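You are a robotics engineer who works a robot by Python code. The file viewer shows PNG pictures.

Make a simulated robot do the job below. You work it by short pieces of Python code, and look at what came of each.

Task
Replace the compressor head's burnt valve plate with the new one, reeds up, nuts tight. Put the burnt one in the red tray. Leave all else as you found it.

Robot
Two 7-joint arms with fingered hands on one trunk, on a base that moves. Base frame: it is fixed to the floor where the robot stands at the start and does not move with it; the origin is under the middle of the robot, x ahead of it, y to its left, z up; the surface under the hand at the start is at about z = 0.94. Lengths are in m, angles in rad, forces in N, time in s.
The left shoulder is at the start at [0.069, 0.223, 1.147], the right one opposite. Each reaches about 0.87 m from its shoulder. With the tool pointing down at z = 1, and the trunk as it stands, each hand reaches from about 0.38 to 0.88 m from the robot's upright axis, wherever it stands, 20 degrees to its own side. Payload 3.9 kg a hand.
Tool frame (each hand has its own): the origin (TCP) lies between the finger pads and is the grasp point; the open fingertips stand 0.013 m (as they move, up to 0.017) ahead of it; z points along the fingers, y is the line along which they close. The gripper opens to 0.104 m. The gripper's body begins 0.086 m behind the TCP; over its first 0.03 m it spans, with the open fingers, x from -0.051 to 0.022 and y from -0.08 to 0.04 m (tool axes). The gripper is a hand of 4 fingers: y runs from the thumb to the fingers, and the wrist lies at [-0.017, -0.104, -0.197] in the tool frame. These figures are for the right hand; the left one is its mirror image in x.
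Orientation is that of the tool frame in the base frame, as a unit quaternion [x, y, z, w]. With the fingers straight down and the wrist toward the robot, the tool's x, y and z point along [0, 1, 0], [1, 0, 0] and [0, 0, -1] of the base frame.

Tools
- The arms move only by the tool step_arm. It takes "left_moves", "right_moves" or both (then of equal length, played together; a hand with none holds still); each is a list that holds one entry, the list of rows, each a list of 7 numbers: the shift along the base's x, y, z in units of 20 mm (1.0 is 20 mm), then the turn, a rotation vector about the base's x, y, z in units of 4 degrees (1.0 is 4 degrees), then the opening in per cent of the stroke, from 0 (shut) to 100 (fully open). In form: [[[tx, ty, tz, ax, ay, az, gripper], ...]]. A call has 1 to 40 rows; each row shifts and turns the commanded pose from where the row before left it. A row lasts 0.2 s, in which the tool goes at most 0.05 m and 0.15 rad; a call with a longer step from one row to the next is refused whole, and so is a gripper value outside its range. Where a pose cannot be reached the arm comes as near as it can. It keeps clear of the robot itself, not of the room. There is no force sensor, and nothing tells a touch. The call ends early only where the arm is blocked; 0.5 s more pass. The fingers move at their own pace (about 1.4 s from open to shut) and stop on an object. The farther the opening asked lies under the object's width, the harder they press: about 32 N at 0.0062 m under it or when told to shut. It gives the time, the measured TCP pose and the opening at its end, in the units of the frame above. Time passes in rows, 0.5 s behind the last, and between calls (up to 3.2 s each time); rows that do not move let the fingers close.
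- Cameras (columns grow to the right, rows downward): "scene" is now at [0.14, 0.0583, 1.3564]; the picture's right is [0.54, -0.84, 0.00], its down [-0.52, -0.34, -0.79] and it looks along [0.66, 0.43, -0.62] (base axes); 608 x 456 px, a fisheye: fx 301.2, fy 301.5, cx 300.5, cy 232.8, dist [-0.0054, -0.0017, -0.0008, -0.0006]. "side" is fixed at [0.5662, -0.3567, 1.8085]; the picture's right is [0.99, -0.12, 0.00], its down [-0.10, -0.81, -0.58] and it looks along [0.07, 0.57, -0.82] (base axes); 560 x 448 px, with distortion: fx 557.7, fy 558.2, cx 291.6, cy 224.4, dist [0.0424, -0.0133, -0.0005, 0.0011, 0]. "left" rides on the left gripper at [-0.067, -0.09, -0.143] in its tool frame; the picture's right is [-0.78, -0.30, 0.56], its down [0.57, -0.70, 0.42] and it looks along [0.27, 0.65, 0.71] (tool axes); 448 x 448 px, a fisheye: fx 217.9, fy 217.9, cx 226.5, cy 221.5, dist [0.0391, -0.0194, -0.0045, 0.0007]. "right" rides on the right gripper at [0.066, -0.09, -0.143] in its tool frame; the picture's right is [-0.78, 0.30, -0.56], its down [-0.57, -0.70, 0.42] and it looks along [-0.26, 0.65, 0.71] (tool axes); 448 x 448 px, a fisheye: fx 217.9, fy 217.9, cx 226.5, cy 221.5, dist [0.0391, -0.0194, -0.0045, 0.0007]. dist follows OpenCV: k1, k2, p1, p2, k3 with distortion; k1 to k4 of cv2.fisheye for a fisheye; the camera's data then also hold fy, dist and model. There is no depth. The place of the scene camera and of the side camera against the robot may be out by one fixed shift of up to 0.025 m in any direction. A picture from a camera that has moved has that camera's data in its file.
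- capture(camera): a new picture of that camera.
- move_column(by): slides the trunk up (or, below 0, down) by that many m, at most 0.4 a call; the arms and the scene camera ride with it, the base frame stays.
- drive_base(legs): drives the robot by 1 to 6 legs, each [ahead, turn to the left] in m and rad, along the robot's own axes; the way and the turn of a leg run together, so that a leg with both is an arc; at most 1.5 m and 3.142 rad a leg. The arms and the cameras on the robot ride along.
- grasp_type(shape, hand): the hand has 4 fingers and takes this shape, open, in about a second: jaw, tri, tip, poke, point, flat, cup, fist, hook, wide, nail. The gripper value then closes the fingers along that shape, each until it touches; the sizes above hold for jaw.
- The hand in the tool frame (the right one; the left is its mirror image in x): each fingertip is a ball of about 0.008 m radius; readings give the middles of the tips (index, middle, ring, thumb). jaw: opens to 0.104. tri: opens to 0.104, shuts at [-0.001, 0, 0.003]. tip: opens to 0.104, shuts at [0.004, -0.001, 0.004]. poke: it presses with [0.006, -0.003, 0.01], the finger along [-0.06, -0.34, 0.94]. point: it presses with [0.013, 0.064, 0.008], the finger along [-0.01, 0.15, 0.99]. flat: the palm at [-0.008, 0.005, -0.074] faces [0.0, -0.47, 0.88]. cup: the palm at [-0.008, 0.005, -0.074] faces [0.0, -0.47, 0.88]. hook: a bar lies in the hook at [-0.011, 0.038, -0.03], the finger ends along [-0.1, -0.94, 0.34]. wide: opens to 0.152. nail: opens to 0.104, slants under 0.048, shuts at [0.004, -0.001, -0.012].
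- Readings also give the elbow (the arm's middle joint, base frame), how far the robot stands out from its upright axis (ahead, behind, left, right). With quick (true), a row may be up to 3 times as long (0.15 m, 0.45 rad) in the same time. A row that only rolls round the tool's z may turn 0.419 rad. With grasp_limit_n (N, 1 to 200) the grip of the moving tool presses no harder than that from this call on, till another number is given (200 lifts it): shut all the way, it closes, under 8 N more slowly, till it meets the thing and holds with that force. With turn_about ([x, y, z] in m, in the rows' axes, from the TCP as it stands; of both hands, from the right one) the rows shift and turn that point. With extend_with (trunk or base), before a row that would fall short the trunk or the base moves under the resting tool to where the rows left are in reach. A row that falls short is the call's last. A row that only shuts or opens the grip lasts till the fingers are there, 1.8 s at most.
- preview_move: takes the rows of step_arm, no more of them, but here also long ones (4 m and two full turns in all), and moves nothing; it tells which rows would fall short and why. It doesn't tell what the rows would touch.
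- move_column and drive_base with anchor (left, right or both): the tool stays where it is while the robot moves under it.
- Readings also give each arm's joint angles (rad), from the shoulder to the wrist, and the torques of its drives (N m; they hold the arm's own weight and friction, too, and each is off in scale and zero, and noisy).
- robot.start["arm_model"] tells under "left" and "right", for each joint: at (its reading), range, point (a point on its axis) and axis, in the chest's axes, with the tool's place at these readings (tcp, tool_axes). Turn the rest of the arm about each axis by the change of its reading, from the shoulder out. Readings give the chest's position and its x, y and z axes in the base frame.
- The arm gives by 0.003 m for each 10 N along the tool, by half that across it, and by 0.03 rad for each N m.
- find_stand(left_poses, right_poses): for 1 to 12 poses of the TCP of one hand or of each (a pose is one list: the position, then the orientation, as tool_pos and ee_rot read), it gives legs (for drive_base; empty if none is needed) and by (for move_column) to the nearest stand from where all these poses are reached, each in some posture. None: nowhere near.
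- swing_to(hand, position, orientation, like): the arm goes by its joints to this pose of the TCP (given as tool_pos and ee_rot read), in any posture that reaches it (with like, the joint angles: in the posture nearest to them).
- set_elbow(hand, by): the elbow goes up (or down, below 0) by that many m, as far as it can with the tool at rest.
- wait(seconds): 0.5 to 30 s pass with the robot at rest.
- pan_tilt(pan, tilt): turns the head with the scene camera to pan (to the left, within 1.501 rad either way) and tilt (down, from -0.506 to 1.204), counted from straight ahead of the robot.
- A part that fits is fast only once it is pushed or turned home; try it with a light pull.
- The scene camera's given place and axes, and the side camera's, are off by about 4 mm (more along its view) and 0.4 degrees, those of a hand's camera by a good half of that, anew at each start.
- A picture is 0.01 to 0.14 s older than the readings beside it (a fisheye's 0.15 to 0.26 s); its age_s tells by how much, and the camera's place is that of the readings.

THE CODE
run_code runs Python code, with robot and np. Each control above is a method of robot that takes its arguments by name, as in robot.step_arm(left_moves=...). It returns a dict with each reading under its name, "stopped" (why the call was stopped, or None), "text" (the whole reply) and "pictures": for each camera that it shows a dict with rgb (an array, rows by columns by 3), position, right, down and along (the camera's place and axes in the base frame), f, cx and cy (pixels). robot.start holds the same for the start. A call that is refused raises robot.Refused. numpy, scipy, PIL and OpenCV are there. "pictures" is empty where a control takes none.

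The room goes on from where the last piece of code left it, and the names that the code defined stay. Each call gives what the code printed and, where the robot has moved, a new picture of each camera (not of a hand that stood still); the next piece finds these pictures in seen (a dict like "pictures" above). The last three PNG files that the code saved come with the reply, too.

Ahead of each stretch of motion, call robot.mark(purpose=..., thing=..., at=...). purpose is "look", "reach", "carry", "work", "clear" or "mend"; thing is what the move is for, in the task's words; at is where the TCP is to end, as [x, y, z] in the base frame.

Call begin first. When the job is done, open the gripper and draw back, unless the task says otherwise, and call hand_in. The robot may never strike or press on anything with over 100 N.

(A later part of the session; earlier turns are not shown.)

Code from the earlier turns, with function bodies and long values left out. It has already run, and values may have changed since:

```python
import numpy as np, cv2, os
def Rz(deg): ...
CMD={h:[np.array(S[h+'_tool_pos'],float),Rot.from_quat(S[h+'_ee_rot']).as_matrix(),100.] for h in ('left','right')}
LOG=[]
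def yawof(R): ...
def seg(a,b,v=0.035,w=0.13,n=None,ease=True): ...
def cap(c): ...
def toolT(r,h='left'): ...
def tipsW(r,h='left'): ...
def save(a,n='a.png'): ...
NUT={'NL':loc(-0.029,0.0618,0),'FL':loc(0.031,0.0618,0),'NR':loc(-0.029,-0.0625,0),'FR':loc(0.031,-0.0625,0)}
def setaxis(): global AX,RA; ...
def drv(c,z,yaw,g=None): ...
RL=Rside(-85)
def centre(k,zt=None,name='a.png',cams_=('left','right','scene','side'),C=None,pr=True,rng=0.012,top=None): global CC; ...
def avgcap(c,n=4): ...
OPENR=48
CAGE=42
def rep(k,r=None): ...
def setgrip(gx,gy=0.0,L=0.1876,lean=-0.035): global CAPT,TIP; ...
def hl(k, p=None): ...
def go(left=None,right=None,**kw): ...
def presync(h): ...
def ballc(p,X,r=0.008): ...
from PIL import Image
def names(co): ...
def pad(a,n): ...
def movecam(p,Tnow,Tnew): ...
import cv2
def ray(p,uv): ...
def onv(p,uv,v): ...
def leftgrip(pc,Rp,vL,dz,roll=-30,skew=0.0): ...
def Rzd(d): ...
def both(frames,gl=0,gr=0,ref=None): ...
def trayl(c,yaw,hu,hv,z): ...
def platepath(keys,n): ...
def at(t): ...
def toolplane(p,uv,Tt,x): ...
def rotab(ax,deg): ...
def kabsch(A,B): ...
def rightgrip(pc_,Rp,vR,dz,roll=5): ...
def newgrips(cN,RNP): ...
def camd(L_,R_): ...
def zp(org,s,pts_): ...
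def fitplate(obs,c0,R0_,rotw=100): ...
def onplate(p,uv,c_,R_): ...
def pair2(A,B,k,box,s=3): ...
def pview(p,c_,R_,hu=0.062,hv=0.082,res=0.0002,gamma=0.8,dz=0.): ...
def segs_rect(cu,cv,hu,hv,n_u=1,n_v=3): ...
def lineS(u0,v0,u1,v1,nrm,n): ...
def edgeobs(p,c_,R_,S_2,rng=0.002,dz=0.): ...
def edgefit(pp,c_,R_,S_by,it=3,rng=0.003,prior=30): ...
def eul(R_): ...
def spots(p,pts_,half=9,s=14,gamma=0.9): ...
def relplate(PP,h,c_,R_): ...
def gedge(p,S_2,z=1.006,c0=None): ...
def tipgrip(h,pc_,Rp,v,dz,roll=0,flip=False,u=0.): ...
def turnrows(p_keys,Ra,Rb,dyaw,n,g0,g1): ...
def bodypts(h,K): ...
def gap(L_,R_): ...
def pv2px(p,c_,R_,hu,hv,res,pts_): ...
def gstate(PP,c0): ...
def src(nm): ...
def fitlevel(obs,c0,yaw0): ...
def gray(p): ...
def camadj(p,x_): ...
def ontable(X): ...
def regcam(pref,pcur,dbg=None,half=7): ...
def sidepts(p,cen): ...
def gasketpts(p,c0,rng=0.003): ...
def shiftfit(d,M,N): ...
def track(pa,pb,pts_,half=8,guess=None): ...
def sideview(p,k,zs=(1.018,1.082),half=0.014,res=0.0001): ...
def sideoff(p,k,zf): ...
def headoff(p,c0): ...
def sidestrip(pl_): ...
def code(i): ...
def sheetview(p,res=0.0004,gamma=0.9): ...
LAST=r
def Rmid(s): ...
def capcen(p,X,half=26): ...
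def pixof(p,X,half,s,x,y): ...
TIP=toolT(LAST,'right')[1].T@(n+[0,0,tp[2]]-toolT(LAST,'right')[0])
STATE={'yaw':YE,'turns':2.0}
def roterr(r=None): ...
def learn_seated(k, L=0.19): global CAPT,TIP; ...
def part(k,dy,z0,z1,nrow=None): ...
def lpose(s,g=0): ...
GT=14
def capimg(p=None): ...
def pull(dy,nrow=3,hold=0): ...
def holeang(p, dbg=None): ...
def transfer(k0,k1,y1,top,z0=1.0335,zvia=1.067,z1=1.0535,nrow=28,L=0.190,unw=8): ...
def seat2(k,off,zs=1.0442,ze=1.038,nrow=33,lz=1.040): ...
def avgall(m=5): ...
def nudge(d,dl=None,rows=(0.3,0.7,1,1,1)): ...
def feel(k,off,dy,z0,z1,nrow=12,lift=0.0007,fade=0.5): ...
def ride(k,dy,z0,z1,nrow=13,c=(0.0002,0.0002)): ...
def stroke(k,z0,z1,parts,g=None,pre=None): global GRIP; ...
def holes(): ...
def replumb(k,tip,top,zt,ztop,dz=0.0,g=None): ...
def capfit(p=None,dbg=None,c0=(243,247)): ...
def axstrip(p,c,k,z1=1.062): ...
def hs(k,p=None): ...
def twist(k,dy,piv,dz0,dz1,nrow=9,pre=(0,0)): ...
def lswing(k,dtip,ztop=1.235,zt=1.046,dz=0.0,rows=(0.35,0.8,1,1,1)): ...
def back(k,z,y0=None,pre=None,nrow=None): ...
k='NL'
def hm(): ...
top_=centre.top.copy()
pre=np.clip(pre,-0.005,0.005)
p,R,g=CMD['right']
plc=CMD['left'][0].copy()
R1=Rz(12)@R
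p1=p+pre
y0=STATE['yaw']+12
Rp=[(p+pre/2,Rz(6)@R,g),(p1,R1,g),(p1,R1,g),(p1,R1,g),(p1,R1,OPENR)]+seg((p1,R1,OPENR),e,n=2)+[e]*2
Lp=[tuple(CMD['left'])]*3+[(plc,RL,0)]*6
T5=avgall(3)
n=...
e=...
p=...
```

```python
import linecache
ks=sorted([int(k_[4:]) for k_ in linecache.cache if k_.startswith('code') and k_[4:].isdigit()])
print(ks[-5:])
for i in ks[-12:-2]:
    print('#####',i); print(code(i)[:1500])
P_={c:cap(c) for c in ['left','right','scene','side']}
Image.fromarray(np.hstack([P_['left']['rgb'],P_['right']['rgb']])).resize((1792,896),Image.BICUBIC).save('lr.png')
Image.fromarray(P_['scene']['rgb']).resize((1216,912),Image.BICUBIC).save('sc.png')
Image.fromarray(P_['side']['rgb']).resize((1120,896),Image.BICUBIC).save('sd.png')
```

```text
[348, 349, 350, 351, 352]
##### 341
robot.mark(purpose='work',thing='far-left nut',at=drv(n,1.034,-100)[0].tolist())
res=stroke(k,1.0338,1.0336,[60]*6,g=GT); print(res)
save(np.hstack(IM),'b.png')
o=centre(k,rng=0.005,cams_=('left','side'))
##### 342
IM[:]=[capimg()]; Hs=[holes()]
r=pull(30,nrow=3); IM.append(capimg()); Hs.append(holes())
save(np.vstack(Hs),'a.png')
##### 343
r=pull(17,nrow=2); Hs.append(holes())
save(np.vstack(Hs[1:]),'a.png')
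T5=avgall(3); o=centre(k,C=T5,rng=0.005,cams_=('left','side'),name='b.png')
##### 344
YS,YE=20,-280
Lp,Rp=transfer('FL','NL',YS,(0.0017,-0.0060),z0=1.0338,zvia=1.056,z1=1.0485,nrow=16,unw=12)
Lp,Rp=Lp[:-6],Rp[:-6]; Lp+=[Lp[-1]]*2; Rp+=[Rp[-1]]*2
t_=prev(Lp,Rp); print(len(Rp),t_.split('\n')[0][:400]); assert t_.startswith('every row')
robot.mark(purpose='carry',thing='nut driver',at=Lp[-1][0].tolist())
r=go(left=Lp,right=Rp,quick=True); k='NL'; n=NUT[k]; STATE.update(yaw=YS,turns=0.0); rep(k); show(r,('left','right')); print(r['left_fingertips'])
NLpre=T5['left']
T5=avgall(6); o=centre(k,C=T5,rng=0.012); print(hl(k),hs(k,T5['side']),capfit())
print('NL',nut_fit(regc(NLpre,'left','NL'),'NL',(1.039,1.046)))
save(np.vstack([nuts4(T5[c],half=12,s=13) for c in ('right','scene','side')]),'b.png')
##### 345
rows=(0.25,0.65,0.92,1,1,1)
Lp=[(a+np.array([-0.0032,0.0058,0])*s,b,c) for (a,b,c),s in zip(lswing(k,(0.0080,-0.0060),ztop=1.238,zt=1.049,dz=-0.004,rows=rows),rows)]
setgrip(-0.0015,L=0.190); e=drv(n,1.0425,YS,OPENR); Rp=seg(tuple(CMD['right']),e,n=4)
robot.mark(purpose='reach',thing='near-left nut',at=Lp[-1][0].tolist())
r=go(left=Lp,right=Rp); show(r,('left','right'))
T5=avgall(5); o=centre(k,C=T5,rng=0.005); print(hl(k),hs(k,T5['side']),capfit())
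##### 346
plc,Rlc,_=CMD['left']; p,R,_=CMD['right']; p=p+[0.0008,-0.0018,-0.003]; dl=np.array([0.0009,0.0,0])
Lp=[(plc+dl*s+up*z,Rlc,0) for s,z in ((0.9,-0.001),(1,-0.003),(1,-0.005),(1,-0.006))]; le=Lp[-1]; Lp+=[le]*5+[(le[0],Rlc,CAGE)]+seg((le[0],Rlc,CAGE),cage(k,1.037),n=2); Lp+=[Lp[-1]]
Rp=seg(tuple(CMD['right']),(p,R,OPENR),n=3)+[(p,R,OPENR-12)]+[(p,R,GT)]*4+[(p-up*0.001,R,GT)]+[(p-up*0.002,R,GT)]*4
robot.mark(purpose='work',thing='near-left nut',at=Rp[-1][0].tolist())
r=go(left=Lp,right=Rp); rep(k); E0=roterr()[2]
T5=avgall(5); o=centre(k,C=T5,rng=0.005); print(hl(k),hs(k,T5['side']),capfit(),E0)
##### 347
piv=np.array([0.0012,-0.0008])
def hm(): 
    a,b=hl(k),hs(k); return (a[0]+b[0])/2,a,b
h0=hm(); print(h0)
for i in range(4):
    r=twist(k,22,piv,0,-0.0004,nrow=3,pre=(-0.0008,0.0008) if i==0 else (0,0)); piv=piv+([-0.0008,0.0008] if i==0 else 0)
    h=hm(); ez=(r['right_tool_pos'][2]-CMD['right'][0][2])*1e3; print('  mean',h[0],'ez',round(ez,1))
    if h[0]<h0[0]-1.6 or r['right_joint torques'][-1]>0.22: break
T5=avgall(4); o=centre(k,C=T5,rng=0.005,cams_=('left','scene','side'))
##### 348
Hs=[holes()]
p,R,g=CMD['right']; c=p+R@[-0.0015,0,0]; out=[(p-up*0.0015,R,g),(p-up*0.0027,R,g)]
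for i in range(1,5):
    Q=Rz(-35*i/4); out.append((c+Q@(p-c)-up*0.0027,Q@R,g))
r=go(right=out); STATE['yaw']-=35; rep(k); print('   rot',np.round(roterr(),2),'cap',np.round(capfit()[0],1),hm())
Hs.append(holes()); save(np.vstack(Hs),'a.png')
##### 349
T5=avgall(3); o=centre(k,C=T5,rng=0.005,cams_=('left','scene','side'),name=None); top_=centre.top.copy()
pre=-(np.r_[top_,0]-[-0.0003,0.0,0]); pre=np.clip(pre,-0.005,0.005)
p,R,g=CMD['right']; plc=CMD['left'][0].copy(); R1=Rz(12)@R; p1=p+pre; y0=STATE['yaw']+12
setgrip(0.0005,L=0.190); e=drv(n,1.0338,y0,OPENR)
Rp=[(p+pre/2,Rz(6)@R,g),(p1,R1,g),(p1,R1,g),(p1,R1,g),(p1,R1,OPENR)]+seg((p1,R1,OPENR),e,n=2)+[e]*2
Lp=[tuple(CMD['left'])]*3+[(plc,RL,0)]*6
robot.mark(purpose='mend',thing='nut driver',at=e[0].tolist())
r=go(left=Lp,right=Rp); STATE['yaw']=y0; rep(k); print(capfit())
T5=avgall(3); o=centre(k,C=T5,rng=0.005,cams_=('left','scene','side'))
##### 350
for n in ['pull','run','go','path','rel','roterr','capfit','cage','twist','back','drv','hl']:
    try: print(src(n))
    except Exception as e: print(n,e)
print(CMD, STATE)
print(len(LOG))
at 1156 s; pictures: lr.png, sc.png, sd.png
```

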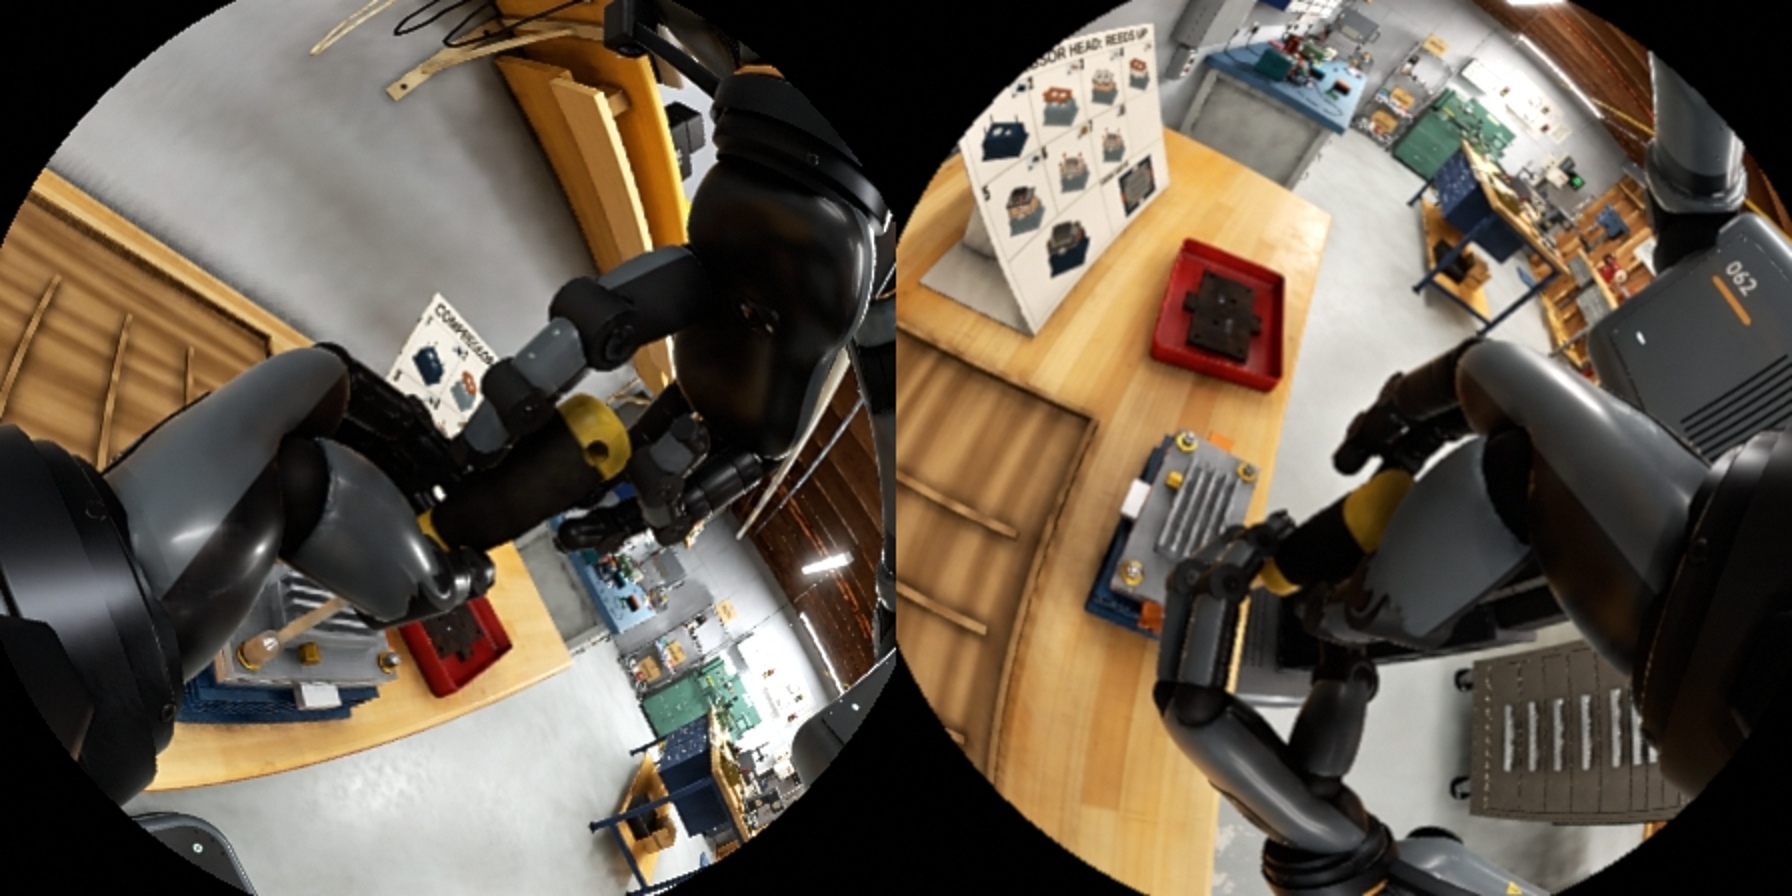

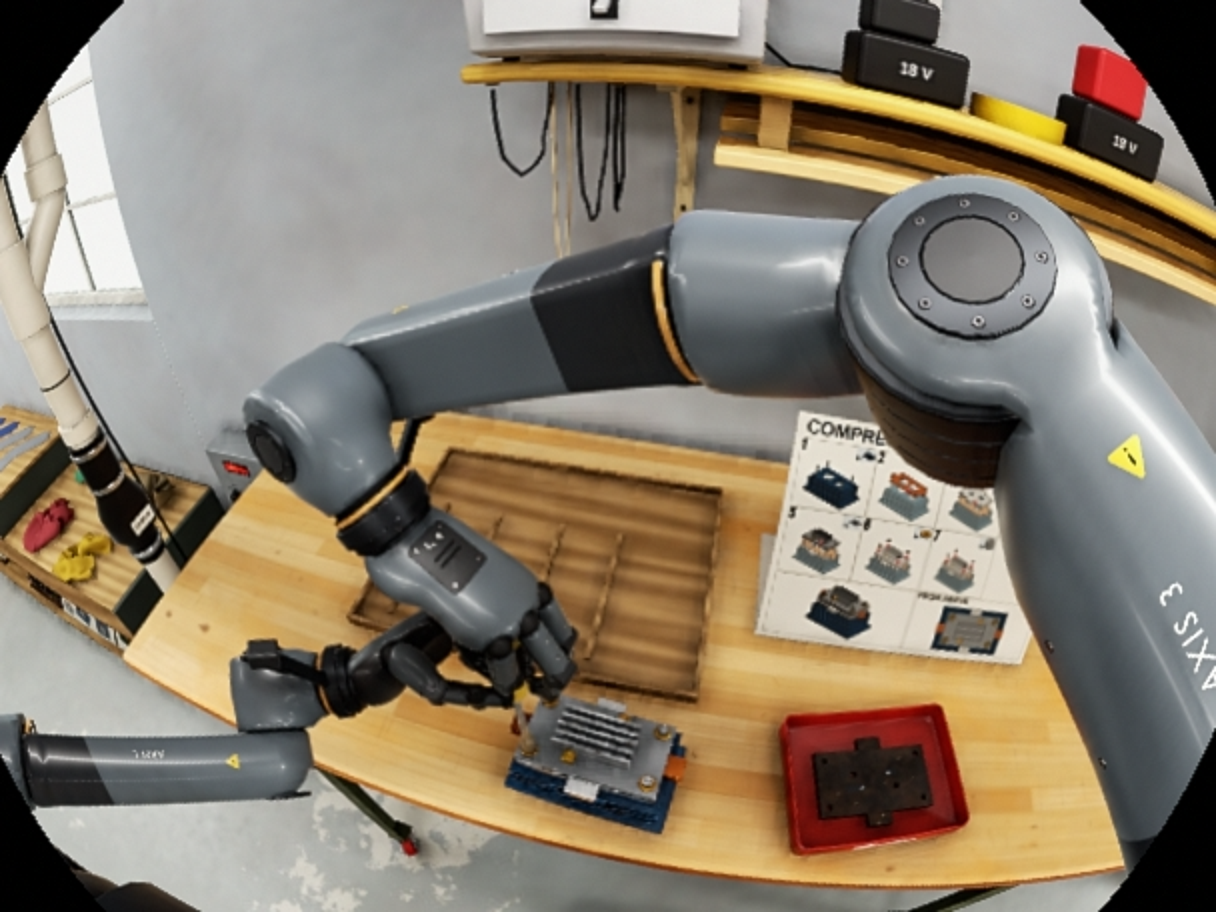

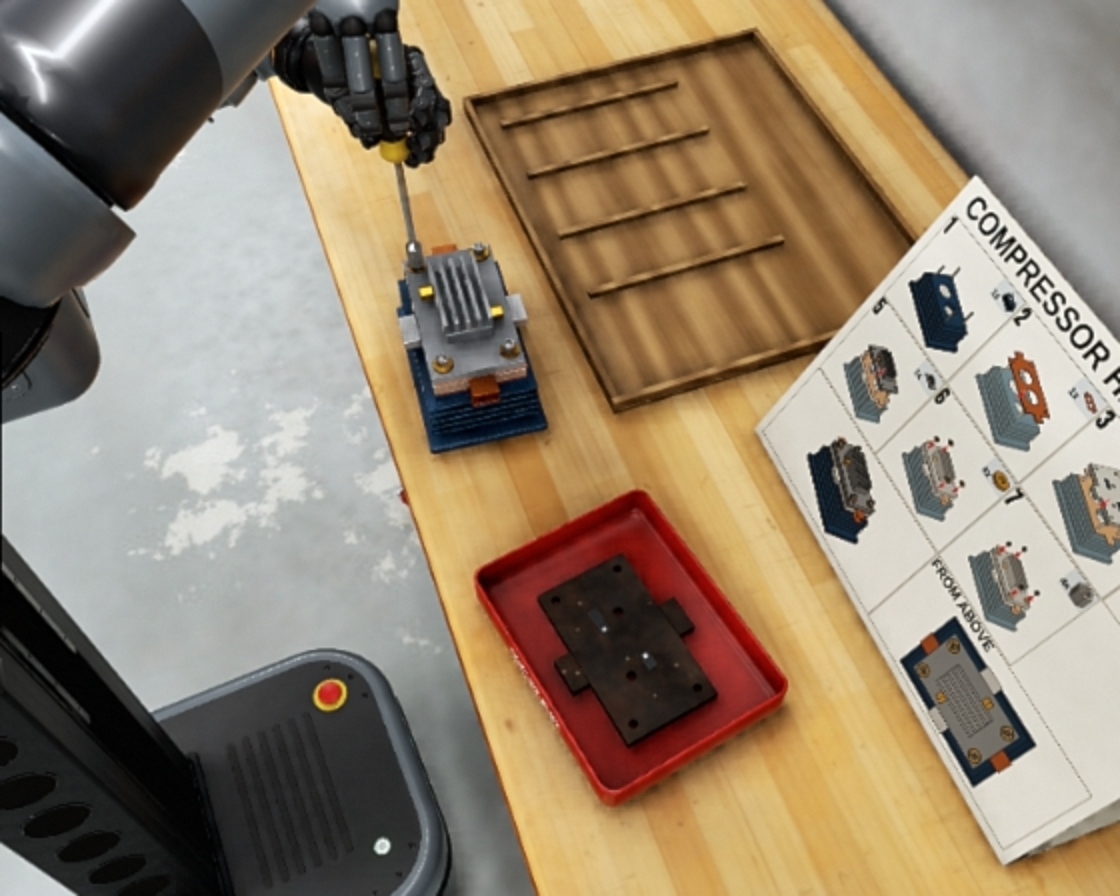

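```python
for n_ in ['stroke','regrip','setgrip','rep','holes','centre','transfer','lswing']:
    print(src(n_))
T5=avgall(4); o=centre(k,C=T5,rng=0.005,cams_=('left','scene','side')); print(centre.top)
print(capfit()); r=LAST
print(tipsW(r,'right') if True else None)
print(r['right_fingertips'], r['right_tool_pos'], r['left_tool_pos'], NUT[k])
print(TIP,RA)
```

```text
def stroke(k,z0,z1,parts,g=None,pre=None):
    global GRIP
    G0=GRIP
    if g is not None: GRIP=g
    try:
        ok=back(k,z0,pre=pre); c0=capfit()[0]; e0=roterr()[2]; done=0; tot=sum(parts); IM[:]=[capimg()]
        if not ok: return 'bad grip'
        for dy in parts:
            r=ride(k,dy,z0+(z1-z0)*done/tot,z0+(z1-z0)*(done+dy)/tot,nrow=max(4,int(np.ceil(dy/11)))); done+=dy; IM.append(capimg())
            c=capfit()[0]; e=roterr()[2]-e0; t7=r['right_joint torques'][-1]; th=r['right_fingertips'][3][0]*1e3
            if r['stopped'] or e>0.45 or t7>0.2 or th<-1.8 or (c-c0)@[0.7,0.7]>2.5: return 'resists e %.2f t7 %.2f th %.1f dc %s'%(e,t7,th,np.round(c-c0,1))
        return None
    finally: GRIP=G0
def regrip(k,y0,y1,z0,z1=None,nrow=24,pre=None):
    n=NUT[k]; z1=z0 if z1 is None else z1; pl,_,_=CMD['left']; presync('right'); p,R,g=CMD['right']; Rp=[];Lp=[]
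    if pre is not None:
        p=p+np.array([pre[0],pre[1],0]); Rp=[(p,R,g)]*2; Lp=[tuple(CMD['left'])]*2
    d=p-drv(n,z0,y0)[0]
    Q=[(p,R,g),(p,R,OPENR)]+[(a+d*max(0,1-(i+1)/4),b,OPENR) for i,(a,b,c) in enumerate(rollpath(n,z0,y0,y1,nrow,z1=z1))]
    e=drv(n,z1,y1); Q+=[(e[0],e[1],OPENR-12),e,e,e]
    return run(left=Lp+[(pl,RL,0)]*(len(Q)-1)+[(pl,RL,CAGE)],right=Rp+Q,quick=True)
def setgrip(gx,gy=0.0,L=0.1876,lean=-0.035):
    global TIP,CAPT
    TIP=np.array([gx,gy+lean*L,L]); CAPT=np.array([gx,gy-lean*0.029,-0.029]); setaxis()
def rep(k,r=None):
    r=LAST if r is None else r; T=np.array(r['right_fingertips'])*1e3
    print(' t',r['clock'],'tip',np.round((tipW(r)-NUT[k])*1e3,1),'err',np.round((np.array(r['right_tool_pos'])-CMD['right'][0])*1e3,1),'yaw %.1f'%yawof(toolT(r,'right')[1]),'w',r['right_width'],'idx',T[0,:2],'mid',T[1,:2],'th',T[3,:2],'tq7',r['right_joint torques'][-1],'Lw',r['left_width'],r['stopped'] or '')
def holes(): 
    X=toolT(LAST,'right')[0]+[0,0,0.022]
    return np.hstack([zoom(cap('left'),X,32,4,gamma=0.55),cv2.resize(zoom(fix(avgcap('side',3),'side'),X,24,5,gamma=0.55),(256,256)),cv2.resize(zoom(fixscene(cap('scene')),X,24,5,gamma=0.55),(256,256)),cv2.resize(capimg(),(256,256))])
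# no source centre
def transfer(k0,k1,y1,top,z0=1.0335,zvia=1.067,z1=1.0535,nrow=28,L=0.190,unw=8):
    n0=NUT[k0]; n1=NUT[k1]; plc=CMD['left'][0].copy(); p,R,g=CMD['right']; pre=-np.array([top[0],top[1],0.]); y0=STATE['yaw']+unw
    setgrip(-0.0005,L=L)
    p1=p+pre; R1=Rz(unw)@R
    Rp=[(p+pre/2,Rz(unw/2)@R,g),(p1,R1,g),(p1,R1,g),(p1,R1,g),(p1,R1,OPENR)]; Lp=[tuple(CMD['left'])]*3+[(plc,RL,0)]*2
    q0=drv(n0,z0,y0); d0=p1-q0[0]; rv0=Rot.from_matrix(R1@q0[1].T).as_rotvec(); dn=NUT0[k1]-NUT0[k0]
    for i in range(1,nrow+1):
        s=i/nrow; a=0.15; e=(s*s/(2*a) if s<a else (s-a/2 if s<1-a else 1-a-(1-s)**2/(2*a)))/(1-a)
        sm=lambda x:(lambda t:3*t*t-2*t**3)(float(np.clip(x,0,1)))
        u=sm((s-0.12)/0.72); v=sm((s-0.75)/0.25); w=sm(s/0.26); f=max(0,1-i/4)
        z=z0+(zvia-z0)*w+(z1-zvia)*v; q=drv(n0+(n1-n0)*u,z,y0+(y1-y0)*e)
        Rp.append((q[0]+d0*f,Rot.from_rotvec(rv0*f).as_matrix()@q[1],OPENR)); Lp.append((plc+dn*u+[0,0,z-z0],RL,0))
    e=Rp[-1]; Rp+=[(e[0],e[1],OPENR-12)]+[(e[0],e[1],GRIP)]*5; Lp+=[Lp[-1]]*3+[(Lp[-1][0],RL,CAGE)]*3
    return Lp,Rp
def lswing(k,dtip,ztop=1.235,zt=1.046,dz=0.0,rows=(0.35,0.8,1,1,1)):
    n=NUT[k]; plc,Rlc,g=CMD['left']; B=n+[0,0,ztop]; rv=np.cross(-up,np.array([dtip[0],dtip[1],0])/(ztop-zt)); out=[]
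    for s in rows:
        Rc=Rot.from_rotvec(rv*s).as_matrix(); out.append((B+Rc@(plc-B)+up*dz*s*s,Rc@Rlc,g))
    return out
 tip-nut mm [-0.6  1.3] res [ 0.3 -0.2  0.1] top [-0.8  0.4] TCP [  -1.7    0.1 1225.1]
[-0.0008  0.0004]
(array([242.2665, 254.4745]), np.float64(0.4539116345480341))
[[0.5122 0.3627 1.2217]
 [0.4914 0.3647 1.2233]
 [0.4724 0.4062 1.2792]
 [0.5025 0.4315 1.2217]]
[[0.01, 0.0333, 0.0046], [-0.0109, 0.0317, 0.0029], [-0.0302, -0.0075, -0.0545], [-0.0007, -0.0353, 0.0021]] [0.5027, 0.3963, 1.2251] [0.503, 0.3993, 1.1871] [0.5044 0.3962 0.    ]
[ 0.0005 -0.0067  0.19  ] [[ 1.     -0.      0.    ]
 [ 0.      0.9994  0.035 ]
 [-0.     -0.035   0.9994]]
at 1156 s; pictures: a.png
```

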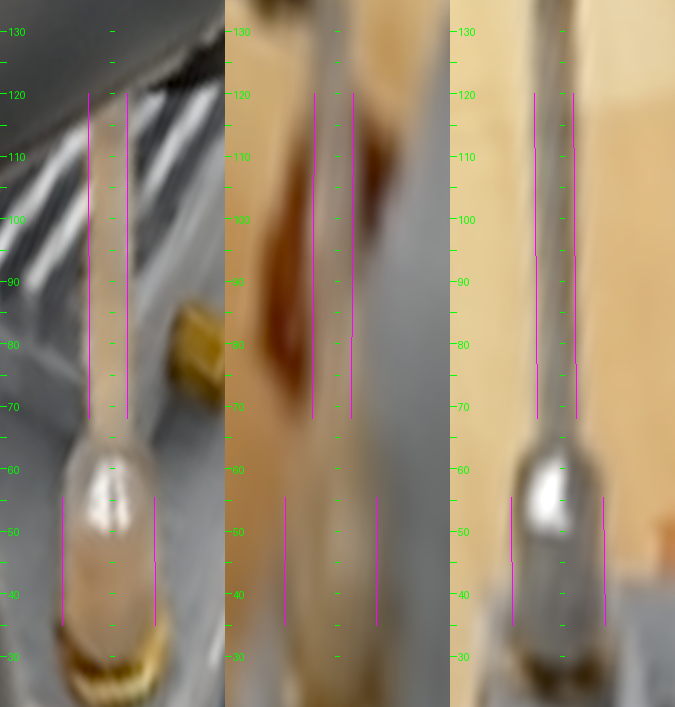

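```python
print(src('capimg'))
p_=avgcap('right',4); c_,e_=capfit(p_)
a=p_['rgb'][200:310,190:300]; a=(255*(a/255.)**0.6).astype(np.uint8); a=cv2.resize(a,None,fx=8,fy=8,interpolation=cv2.INTER_CUBIC)
cv2.circle(a,(int((c_[0]-190+.5)*8),int((c_[1]-200+.5)*8)),19*8,(255,0,255),1)
save(a,'a.png'); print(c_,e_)
save(holes(),'b.png')
print(src('learn_seated'))
```

```text
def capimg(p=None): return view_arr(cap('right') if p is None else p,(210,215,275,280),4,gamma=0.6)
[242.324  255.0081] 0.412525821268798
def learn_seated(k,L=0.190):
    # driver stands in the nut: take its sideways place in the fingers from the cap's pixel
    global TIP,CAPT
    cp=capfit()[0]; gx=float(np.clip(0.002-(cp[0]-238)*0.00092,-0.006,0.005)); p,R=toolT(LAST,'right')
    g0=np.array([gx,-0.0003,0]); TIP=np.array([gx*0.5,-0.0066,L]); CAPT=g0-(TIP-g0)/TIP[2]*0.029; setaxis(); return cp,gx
at 1156 s; pictures: a.png, b.png
```

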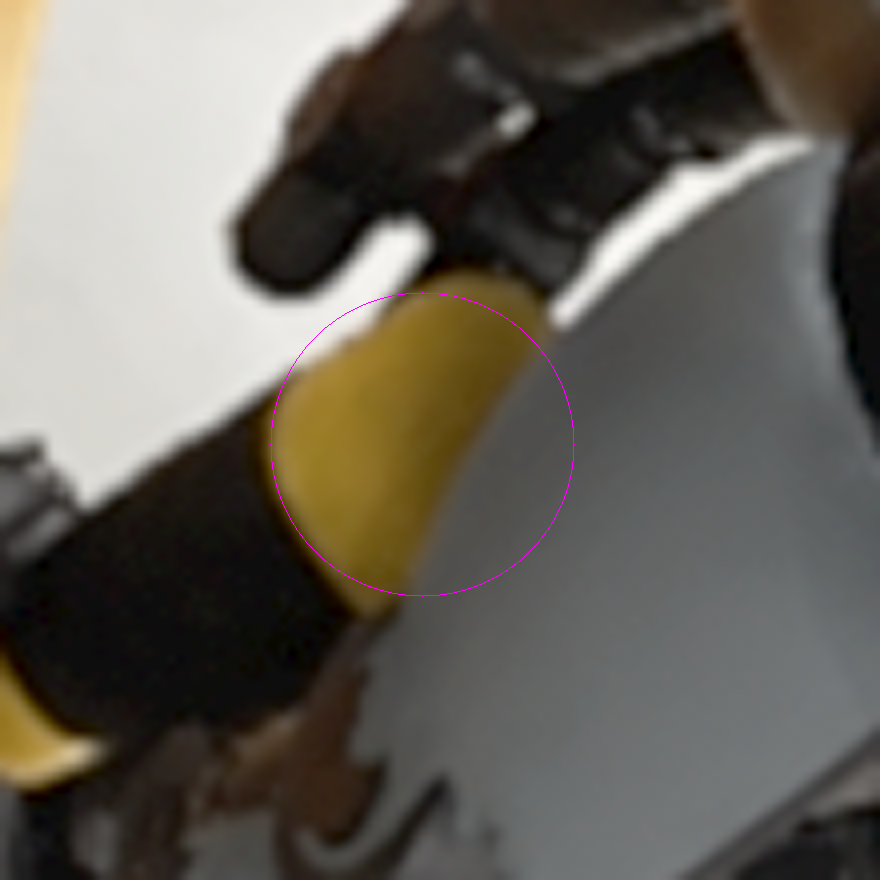

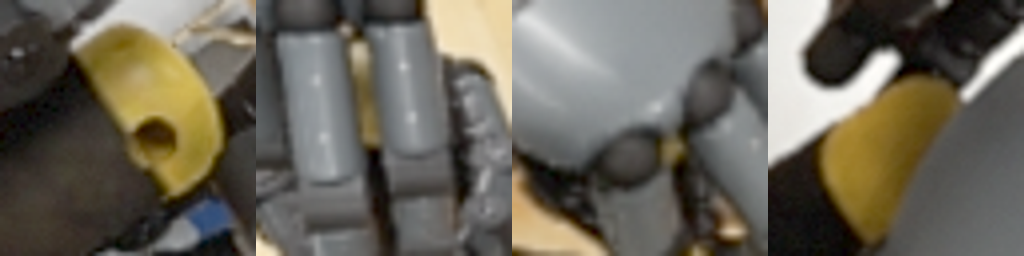

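```python
p,R,g=CMD['right']; p1=p+[0.0004,0.0012,-0.0015]; plc=CMD['left'][0].copy()
Rp=[(p+(p1-p)*0.6,R,OPENR),(p1,R,OPENR-12)]+[(p1,R,GT)]*6
Lp=[(plc,RL,0)]*5+[(plc,RL,CAGE)]*3
robot.mark(purpose='work',thing='near-left nut',at=p1.tolist())
r=go(left=Lp,right=Rp); rep(k); print('rot',np.round(roterr(),2),capfit())
Hs=[holes()]; save(Hs[0],'b.png')
T5=avgall(3); o=centre(k,C=T5,rng=0.005,cams_=('left','scene','side'))
```

```text
t 1160.5 tip [   1.     1.5 1033.1] err [-0.2  0.5  0.8] yaw -90.8 w 0.0216 idx [ 8.4 15.7] mid [-10.4  18.2] th [ -0.6 -23.6] tq7 0.12 Lw 0.0437 
rot [-0.06 -0.24  0.2 ] (array([247.646 , 251.8787]), np.float64(0.48951630992967965))
 tip-nut mm [-0.8  1.7] res [-0.2  0.2 -0.1] top [-1.7  1.2] TCP [  -0.3    1.7 1223.2]
at 1161 s; pictures: scene, right, left, side, b.png, a.png
```

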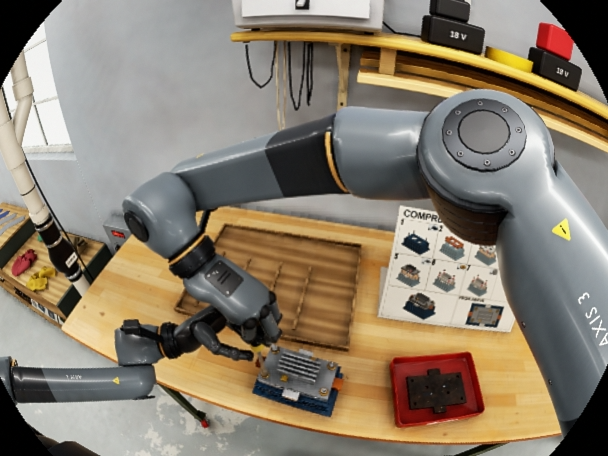

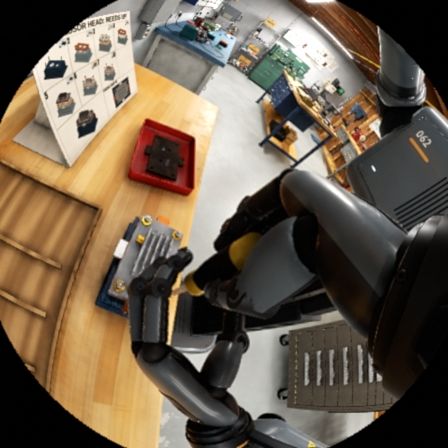

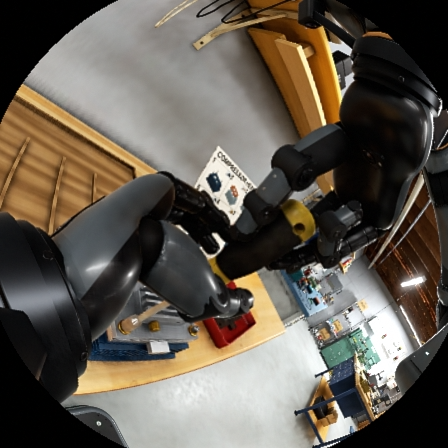

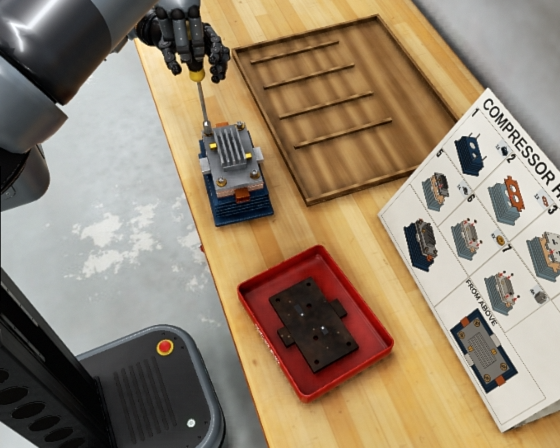

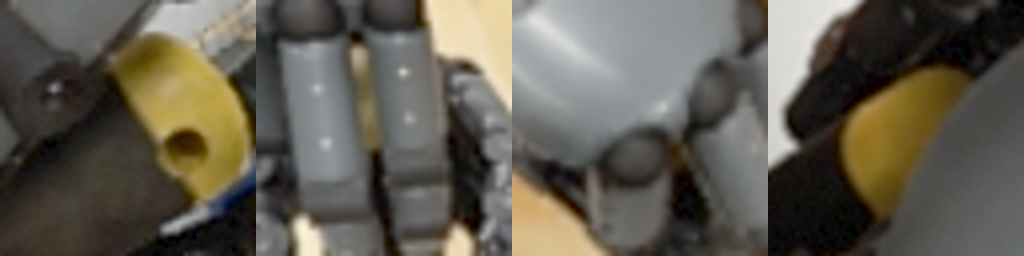

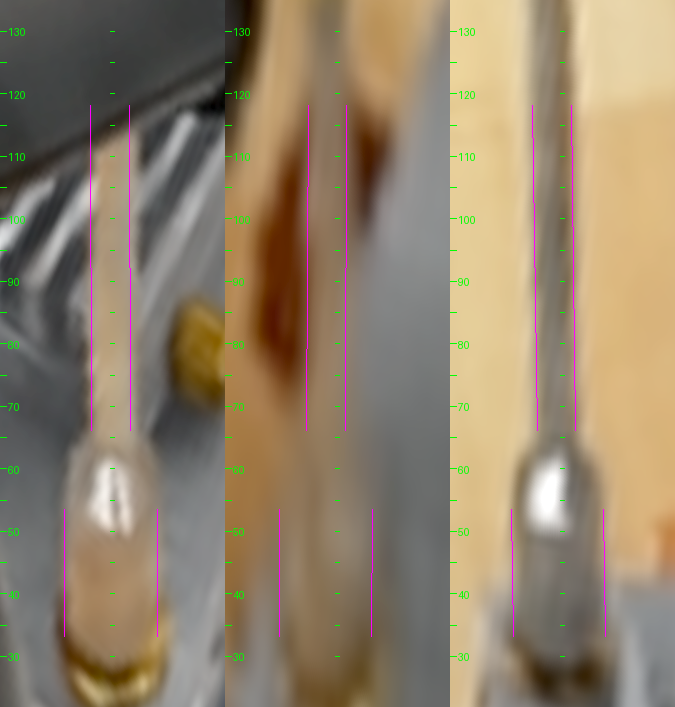

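```python
print(type(LOG[-1]), (list(LOG[-1].keys()) if isinstance(LOG[-1],dict) else len(LOG[-1])))
for r_ in LOG[-75:]:
    r0=r_ if isinstance(r_,dict) else r_[-1]
    T=np.array(r0['right_fingertips'])*1e3
    cp=''
    try:
        if 'right' in r0['pictures']: cp=np.round(capfit(r0['pictures']['right'])[0],1)
    except Exception as e: cp='x'
    print(r0['clock'],'p',r0['right_tool_pos'],'yaw %.0f'%yawof(toolT(r0,'right')[1]),'w',r0['right_width'],T[0],T[1],T[3],'t7',r0['right_joint torques'][-1],cp)
```

```text
9.1   2.2] t7 0.13 
908.0 p [0.5824, 0.2821, 1.2258] yaw 77 w 0.0223 [ 8.7 20.5  4. ] [-10.5  19.3   2.9] [ -0.8 -18.    2.2] t7 0.16 
910.2 p [0.5818, 0.2829, 1.2253] yaw -12 w 0.0203 [ 8.5 19.2  3.2] [-11.2  17.5   2.9] [ -5.7 -18.2   2. ] t7 0.72 
911.0 p [0.5821, 0.2836, 1.2249] yaw -30 w 0.0203 [ 8.8 20.6  4.9] [-10.8  16.3   3.3] [  1.1 -19.4   1.7] t7 0.76 
920.1 p [0.523, 0.2732, 1.241] yaw 80 w 0.0271 [ 9.2 19.5  2.9] [-11.1  24.    3.6] [ -0.3 -18.8   2.5] t7 0.09 
927.3 p [0.5234, 0.2745, 1.24] yaw 80 w 0.0268 [ 9.2 21.8  4.2] [-10.8  22.3   3.2] [ -0.4 -20.    2.3] t7 0.04 
928.5 p [0.5247, 0.2721, 1.2392] yaw 80 w 0.0268 [ 9.2 21.8  4.2] [-10.8  22.3   3.2] [ -0.4 -20.    2.3] t7 0.04 
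929.9 p [0.5254, 0.2735, 1.2372] yaw 80 w 0.0271 [ 9.2 21.8  4.2] [-10.8  22.3   3.2] [ -0.4 -20.    2.3] t7 0.07 
933.4 p [0.5249, 0.2738, 1.2373] yaw -50 w 0.0261 [ 9.2 21.8  4.2] [-10.8  22.3   3.2] [ -0.9 -18.9   1.8] t7 0.06 
934.6 p [0.5261, 0.2737, 1.2393] yaw -50 w 0.027 [ 9.2 21.8  4.2] [-10.8  22.3   3.2] [  0.4 -19.9   2.2] t7 0.06 
935.9 p [0.5246, 0.2766, 1.24] yaw -50 w 0.0273 [ 8.8 21.5  3.2] [-10.8  22.3   3.2] [  0.4 -19.9   2.2] t7 0.07 
937.2 p [0.5225, 0.2785, 1.2382] yaw -50 w 0.0273 [ 8.8 21.5  3.2] [-10.8  22.3   3.2] [  0.4 -19.9   2.2] t7 0.08 
940.1 p [0.5245, 0.2756, 1.2375] yaw -125 w 0.0262 [ 8.5 21.4  4. ] [-10.8  22.3   3.2] [  0.2 -18.8   1.1] t7 0.0 
943.6 p [0.5209, 0.2733, 1.2372] yaw 82 w 0.026 [ 8.5 21.4  4. ] [-10.8  22.3   3.2] [  0.2 -18.8   1.1] t7 0.05 
955.1 p [0.5233, 0.2731, 1.2337] yaw 80 w 0.0249 [ 9.1 23.3  4.2] [-10.5  17.7   3.1] [ -0.1 -17.6   2.3] t7 0.07 
958.4 p [0.5206, 0.2734, 1.2336] yaw -50 w 0.0249 [ 9.1 23.3  4.2] [-11.8  17.    2.7] [ -0.1 -17.6   2.3] t7 0.04 
959.8 p [0.52, 0.2719, 1.2362] yaw -50 w 0.0248 [ 9.1 23.3  4.2] [-11.8  17.    2.7] [ -0.1 -17.6   2.3] t7 0.09 
961.1 p [0.5202, 0.2758, 1.2339] yaw -50 w 0.0248 [ 9.1 23.3  4.2] [-11.8  17.    2.7] [ -0.1 -17.6   2.3] t7 0.13 
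964.5 p [0.5229, 0.277, 1.2321] yaw -140 w 0.0248 [ 9.1 23.3  4.2] [-11.8  17.    2.7] [ -0.1 -17.6   2.3] t7 0.03 
968.0 p [0.524, 0.2734, 1.233] yaw 82 w 0.0242 [ 9.2 24.7  2.9] [-11.8  17.    2.7] [ -0.1 -17.6   2.3] t7 0.04 
969.9 p [0.524, 0.2722, 1.2484] yaw 82 w 0.0222 [ 9.2 24.4  4.7] [-10.7  16.7   3.2] [ -0.1 -18.2   2.7] t7 0.11 
971.8 p [0.5315, 0.2717, 1.2353] yaw 82 w 0.0216 [ 8.9 22.2  4.7] [-11.1  14.7   3.1] [ -0.3 -16.7   2.5] t7 0.03 
980.0 p [0.5233, 0.2747, 1.2352] yaw 80 w 0.0498 [10.2 33.6  4.2] [-11.2  32.3   3.7] [  0.5 -34.    3. ] t7 0.11 
981.4 p [0.5231, 0.2746, 1.2352] yaw 80 w 0.0498 [10.2 33.6  4.2] [-11.2  32.3   3.7] [  0.5 -34.    3. ] t7 0.09 
986.3 p [0.5227, 0.2736, 1.2347] yaw 80 w 0.0238 [ 7.9 20.9  4. ] [-11.6  16.5   3.5] [  0.4 -21.    2.8] t7 0.05 
990.4 p [0.5234, 0.2763, 1.2334] yaw -100 w 0.0242 [ 7.9 20.9  4. ] [-11.6  16.5   3.5] [  0.4 -21.    2.8] t7 0.08 
994.5 p [0.5235, 0.273, 1.233] yaw 82 w 0.0227 [ 7.9 20.9  4. ] [-11.   16.9   3.4] [  0.8 -21.6   3.2] t7 0.02 
995.6 p [0.5228, 0.2732, 1.2279] yaw 82 w 0.0235 [ 7.9 20.9  4. ] [-11.3  17.1   2.8] [ -0.4 -22.2   3. ] t7 0.11 
1006.1 p [0.5249, 0.2735, 1.2283] yaw 80 w 0.0228 [ 9.3 22.6  3.7] [-11.2  14.7   2.6] [ -1.1 -19.4   2.1] t7 0.09 
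1008.5 p [0.5246, 0.2721, 1.2278] yaw -10 w 0.0196 [ 8.9 23.1  4.8] [-11.4  13.9   3.4] [  1.6 -18.8   2.7] t7 0.07 
1010.8 p [0.5241, 0.2734, 1.2286] yaw -100 w 0.0205 [ 9.4 22.9  4.2] [-11.1  12.6   3.4] [ -0.2 -19.1   3. ] t7 0.1 
1013.1 p [0.5236, 0.2742, 1.2279] yaw 171 w 0.0188 [ 9.4 22.9  4.2] [-11.6  13.    4.8] [ -0.2 -19.1   3. ] t7 0.11 
1015.4 p [0.5248, 0.2741, 1.2272] yaw 82 w 0.0198 [ 9.4 22.9  4.2] [-10.6  13.2   3.7] [ -0.2 -19.1   3. ] t7 0.04 
1025.8 p [0.5215, 0.2733, 1.2267] yaw 80 w 0.0259 [ 9.4 22.9  4.2] [-11.1  21.    2.4] [ -0.3 -18.    1.6] t7 0.09 
1027.7 p [0.5228, 0.2751, 1.2271] yaw 5 w 0.0241 [ 9.4 22.9  4.2] [-11.1  19.5   3.2] [ -0.3 -18.    1.6] t7 0.0 
1029.6 p [0.5258, 0.2736, 1.2271] yaw -70 w 0.0237 [ 9.4 22.9  4.2] [-10.9  19.6   2.7] [ -0.3 -18.    1.6] t7 0.08 
1031.5 p [0.5237, 0.2724, 1.2259] yaw -140 w 0.0249 [ 9.4 22.9  4.2] [-10.9  19.6   2.7] [ -0.3 -18.    1.6] t7 0.11 
1033.4 p [0.5216, 0.2714, 1.2272] yaw 150 w 0.0208 [ 9.1 21.2  3.7] [-11.3  18.5   4.2] [ -4.3 -18.8   1.7] t7 0.36 
1034.5 p [0.5228, 0.2721, 1.2268] yaw 121 w 0.0201 [ 9.1 21.2  3.7] [-11.3  18.5   4.2] [ -5.5 -17.8   2. ] t7 0.86 
1043.4 p [0.5631, 0.405, 1.2424] yaw 80 w 0.051 [10.7 32.2  4.3] [-10.8  32.5   4.2] [  0.  -33.7   2.7] t7 0.09 
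1044.7 p [0.5622, 0.4052, 1.2348] yaw 80 w 0.051 [10.7 32.2  4.3] [-10.8  32.5   4.2] [  0.  -33.7   2.7] t7 0.08 
1050.1 p [0.5622, 0.4054, 1.2347] yaw 80 w 0.0241 [ 7.7 18.4  4. ] [-10.9  17.8   3.5] [  0.1 -23.    2.8] t7 0.05 
1054.2 p [0.5636, 0.4047, 1.2332] yaw -100 w 0.0229 [ 7.7 18.4  4. ] [-11.1  15.8   2.4] [  0.4 -22.    1.4] t7 -0.02 
1058.3 p [0.5628, 0.4054, 1.2329] yaw 80 w 0.0225 [ 7.8 18.8  4.5] [-11.1  15.8   2.4] [ -0.1 -21.3   2.8] t7 0.0 
1059.5 p [0.5618, 0.4057, 1.2335] yaw 80 w 0.0232 [ 8.6 19.1  3.5] [-10.5  16.2   2.6] [ -0.1 -21.3   2.8] t7 0.02 
1069.8 p [0.5624, 0.4048, 1.2337] yaw 80 w 0.0239 [ 9.6 21.2  4.3] [-10.5  17.4   3.2] [  0.3 -19.7   2. ] t7 0.08 
1073.1 p [0.5643, 0.4047, 1.2306] yaw -50 w 0.0224 [ 9.6 21.2  4.3] [-10.5  17.4   3.2] [  0.5 -20.2   2.9] t7 0.04 
1077.8 p [0.5635, 0.4048, 1.2267] yaw 80 w 0.0228 [ 9.6 21.2  4.3] [-11.   17.8   3.5] [  0.1 -21.3   3.4] t7 0.03 
1088.1 p [0.5615, 0.4052, 1.2259] yaw 80 w 0.0245 [ 9.  22.5  4.5] [-11.   19.2   2.5] [  0.3 -19.3   0.9] t7 0.1 
1095.0 p [0.5615, 0.4056, 1.2256] yaw 80 w 0.0231 [ 8.9 20.9  3.7] [-10.8  18.4   3.5] [ -0.6 -19.6   3. ] t7 0.1 
1106.2 p [0.5611, 0.4051, 1.2261] yaw 80 w 0.0194 [ 8.9 20.9  3.7] [-10.8  18.4   3.5] [ -0.9 -19.7   2.9] t7 0.06 
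1110.8 p [0.565, 0.4055, 1.2258] yaw -100 w 0.0197 [ 8.1 20.7  3.9] [-10.8  18.4   3.5] [ -0.9 -19.7   2.9] t7 0.11 
1113.0 p [0.5644, 0.404, 1.2254] yaw 170 w 0.0197 [ 8.1 20.7  3.9] [-10.8  18.4   3.5] [ -0.9 -19.7   2.9] t7 0.0 
1115.3 p [0.5612, 0.4048, 1.2263] yaw 80 w 0.02 [ 8.1 20.7  3.9] [-10.8  18.4   3.5] [ -0.9 -19.7   2.9] t7 0.04 
1125.1 p [0.5622, 0.4047, 1.2255] yaw 80 w 0.0217 [ 8.9 20.7  3.4] [-11.4  18.9   3.2] [ -0.1 -17.9   2. ] t7 0.07 
1126.7 p [0.5632, 0.4066, 1.2243] yaw 20 w 0.0218 [ 8.9 20.7  3.4] [-11.4  18.9   3.2] [ -1.  -16.7   1.8] t7 0.03 
1128.3 p [0.5636, 0.4061, 1.2242] yaw -40 w 0.0216 [ 8.9 20.7  3.4] [-11.4  18.9   3.2] [ -1.  -16.7   1.8] t7 0.14 
1129.8 p [0.565, 0.4063, 1.2253] yaw -99 w 0.0202 [ 9.  20.3  4. ] [-11.2  20.5   3.4] [ -3.9 -17.8   2.5] t7 0.38 
1130.7 p [0.5646, 0.4064, 1.2251] yaw -129 w 0.0204 [ 9.  20.3  4. ] [-11.2  17.8   2.7] [ -3.9 -18.3   0.9] t7 0.6 
1131.6 p [0.5631, 0.4072, 1.2249] yaw -146 w 0.0195 [ 9.4 21.3  3.9] [-10.8  11.9   0.7] [ -2.  -16.1   1.3] t7 0.7 
1138.9 p [0.5037, 0.3967, 1.2384] yaw 20 w 0.05 [10.5 32.7  3.9] [-10.5  33.    3.9] [  0.4 -33.    3.2] t7 0.1 
1140.4 p [0.5027, 0.3972, 1.2324] yaw 20 w 0.05 [10.5 32.7  3.9] [-10.5  33.    3.9] [  0.4 -33.    3.2] t7 0.04 
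1145.2 p [0.504, 0.3958, 1.2304] yaw 20 w 0.0232 [ 8.4 20.6  3.3] [-11.1  20.8   3. ] [ -0.5 -19.7   1.9] t7 0.04 
1146.3 p [0.503, 0.3964, 1.2306] yaw -2 w 0.0232 [ 8.4 20.6  3.3] [-11.1  20.8   3. ] [ -2.  -19.1   1.9] t7 0.05 
1147.4 p [0.5032, 0.3968, 1.2301] yaw -23 w 0.0234 [ 8.4 20.6  3.3] [-11.1  20.8   3. ] [  1.3 -19.3   2.5] t7 0.02 
1148.4 p [0.5046, 0.3972, 1.2288] yaw -46 w 0.0234 [ 8.4 20.6  3.3] [-11.1  20.8   3. ] [  1.3 -19.3   2.5] t7 0.06 
1149.6 p [0.5043, 0.3978, 1.2265] yaw -68 w 0.0234 [ 8.4 20.6  3.3] [-10.7  20.1   2.9] [  1.3 -19.3   2.5] t7 0.12 
1151.2 p [0.5073, 0.3971, 1.2226] yaw -102 w 0.0213 [ 8.7 17.2  3.3] [-11.1  23.    3.5] [-10.4 -19.2   0.6] t7 0.45 
1156.3 p [0.5027, 0.3963, 1.2251] yaw -91 w 0.0506 [10.  33.3  4.6] [-10.9  31.7   2.9] [ -0.7 -35.3   2.1] t7 0.06 
1160.5 p [0.5041, 0.3979, 1.2232] yaw -91 w 0.0216 [ 8.4 15.7  4.4] [-10.4  18.2   3.6] [ -0.6 -23.6   2.9] t7 0.12
at 1161 s; pictures: none, as the robot has not moved
```

```python
p,R,g=CMD['right']; p1=p+[-0.0052,0.0032,0.0012]; plc=CMD['left'][0].copy()
Rp=[(p,R,GT)]*3+[(p,R,OPENR-4),((p+p1)/2,R,OPENR-4),(p1,R,OPENR-4),(p1,R,OPENR-4),(p1,R,OPENR-4)]
Lp=[(plc,RL,0)]*len(Rp)
robot.mark(purpose='mend',thing='nut driver',at=p1.tolist())
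r=go(left=Lp,right=Rp); rep(k); print('rot',np.round(roterr(),2),capfit())
p_=avgcap('right',3); c_,e_=capfit(p_)
a=p_['rgb'][200:310,190:300]; a=(255*(a/255.)**0.6).astype(np.uint8); a=cv2.resize(a,None,fx=6,fy=6,interpolation=cv2.INTER_CUBIC)
cv2.circle(a,(int((c_[0]-190+.5)*6),int((c_[1]-200+.5)*6)),19*6,(255,0,255),1)
save(a,'a.png'); print(c_,e_)
```

```text
t 1164.1 tip [  -4.2    3.5 1034.4] err [-0.2 -0.7  0.9] yaw -90.8 w 0.0457 idx [ 9.7 30.4] mid [-10.7  30.2] th [ -0.1 -32.3] tq7 0.04 Lw 0.0201 
rot [-0.06 -0.24  0.2 ] (array([241.1003, 248.3721]), np.float64(0.5920383634279663))
[241.0731 248.3932] 0.5727321776820169
at 1164 s; pictures: scene, right, left, side, a.png
```

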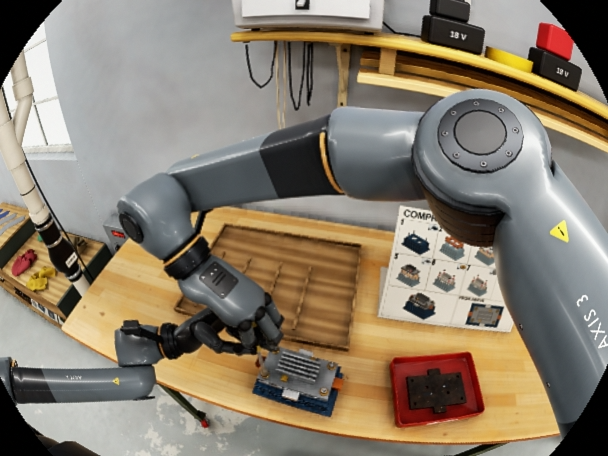

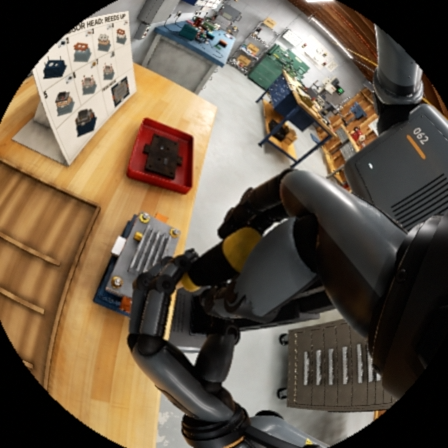

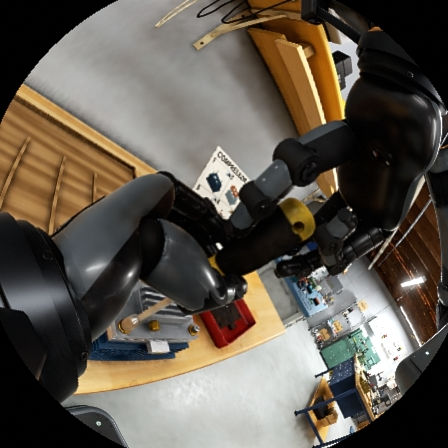

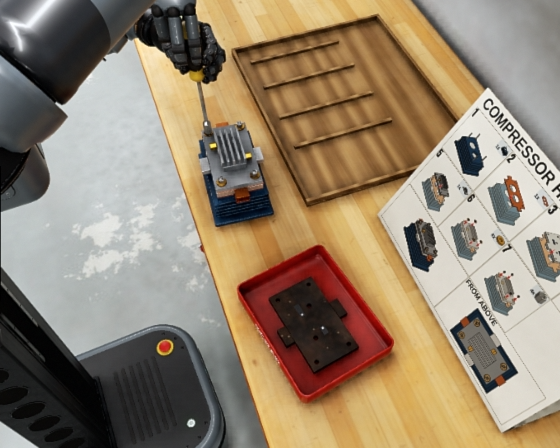

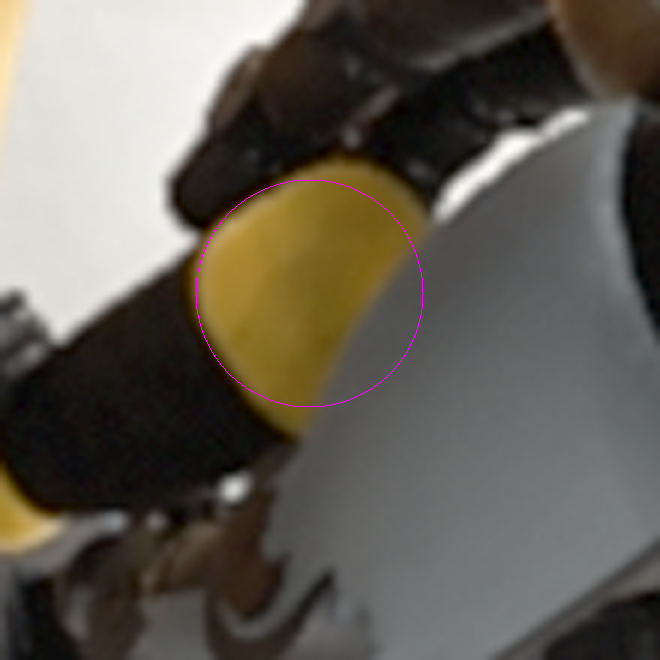

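```python
p,R,g=CMD['right']; p1=p+[-0.0008,0.0012,0]; plc=CMD['left'][0].copy()
Rp=[(p1,R,OPENR-12)]+[(p1,R,GT)]*6
Lp=[(plc,RL,0)]*4+[(plc,RL,CAGE)]*3
robot.mark(purpose='work',thing='near-left nut',at=p1.tolist())
r=go(left=Lp,right=Rp); rep(k); print('rot',np.round(roterr(),2),capfit())
Hs=[holes()]; save(Hs[0],'b.png'); print(hl(k),hs(k))
```

```text
t 1167.2 tip [  -5.9    5.8 1034.9] err [-1.1  0.4  1.4] yaw -90.8 w 0.0238 idx [ 9.2 22.5] mid [-10.8  17.9] th [ -1.5 -19.9] tq7 0.05 Lw 0.0423 
rot [-0.06 -0.24  0.2 ] (array([241.0376, 245.7681]), np.float64(0.5258638058908806))
(np.float64(55.6), np.float64(-1.0)) (np.float64(55.7), np.float64(-2.4))
at 1167 s; pictures: scene, right, left, side, b.png
```

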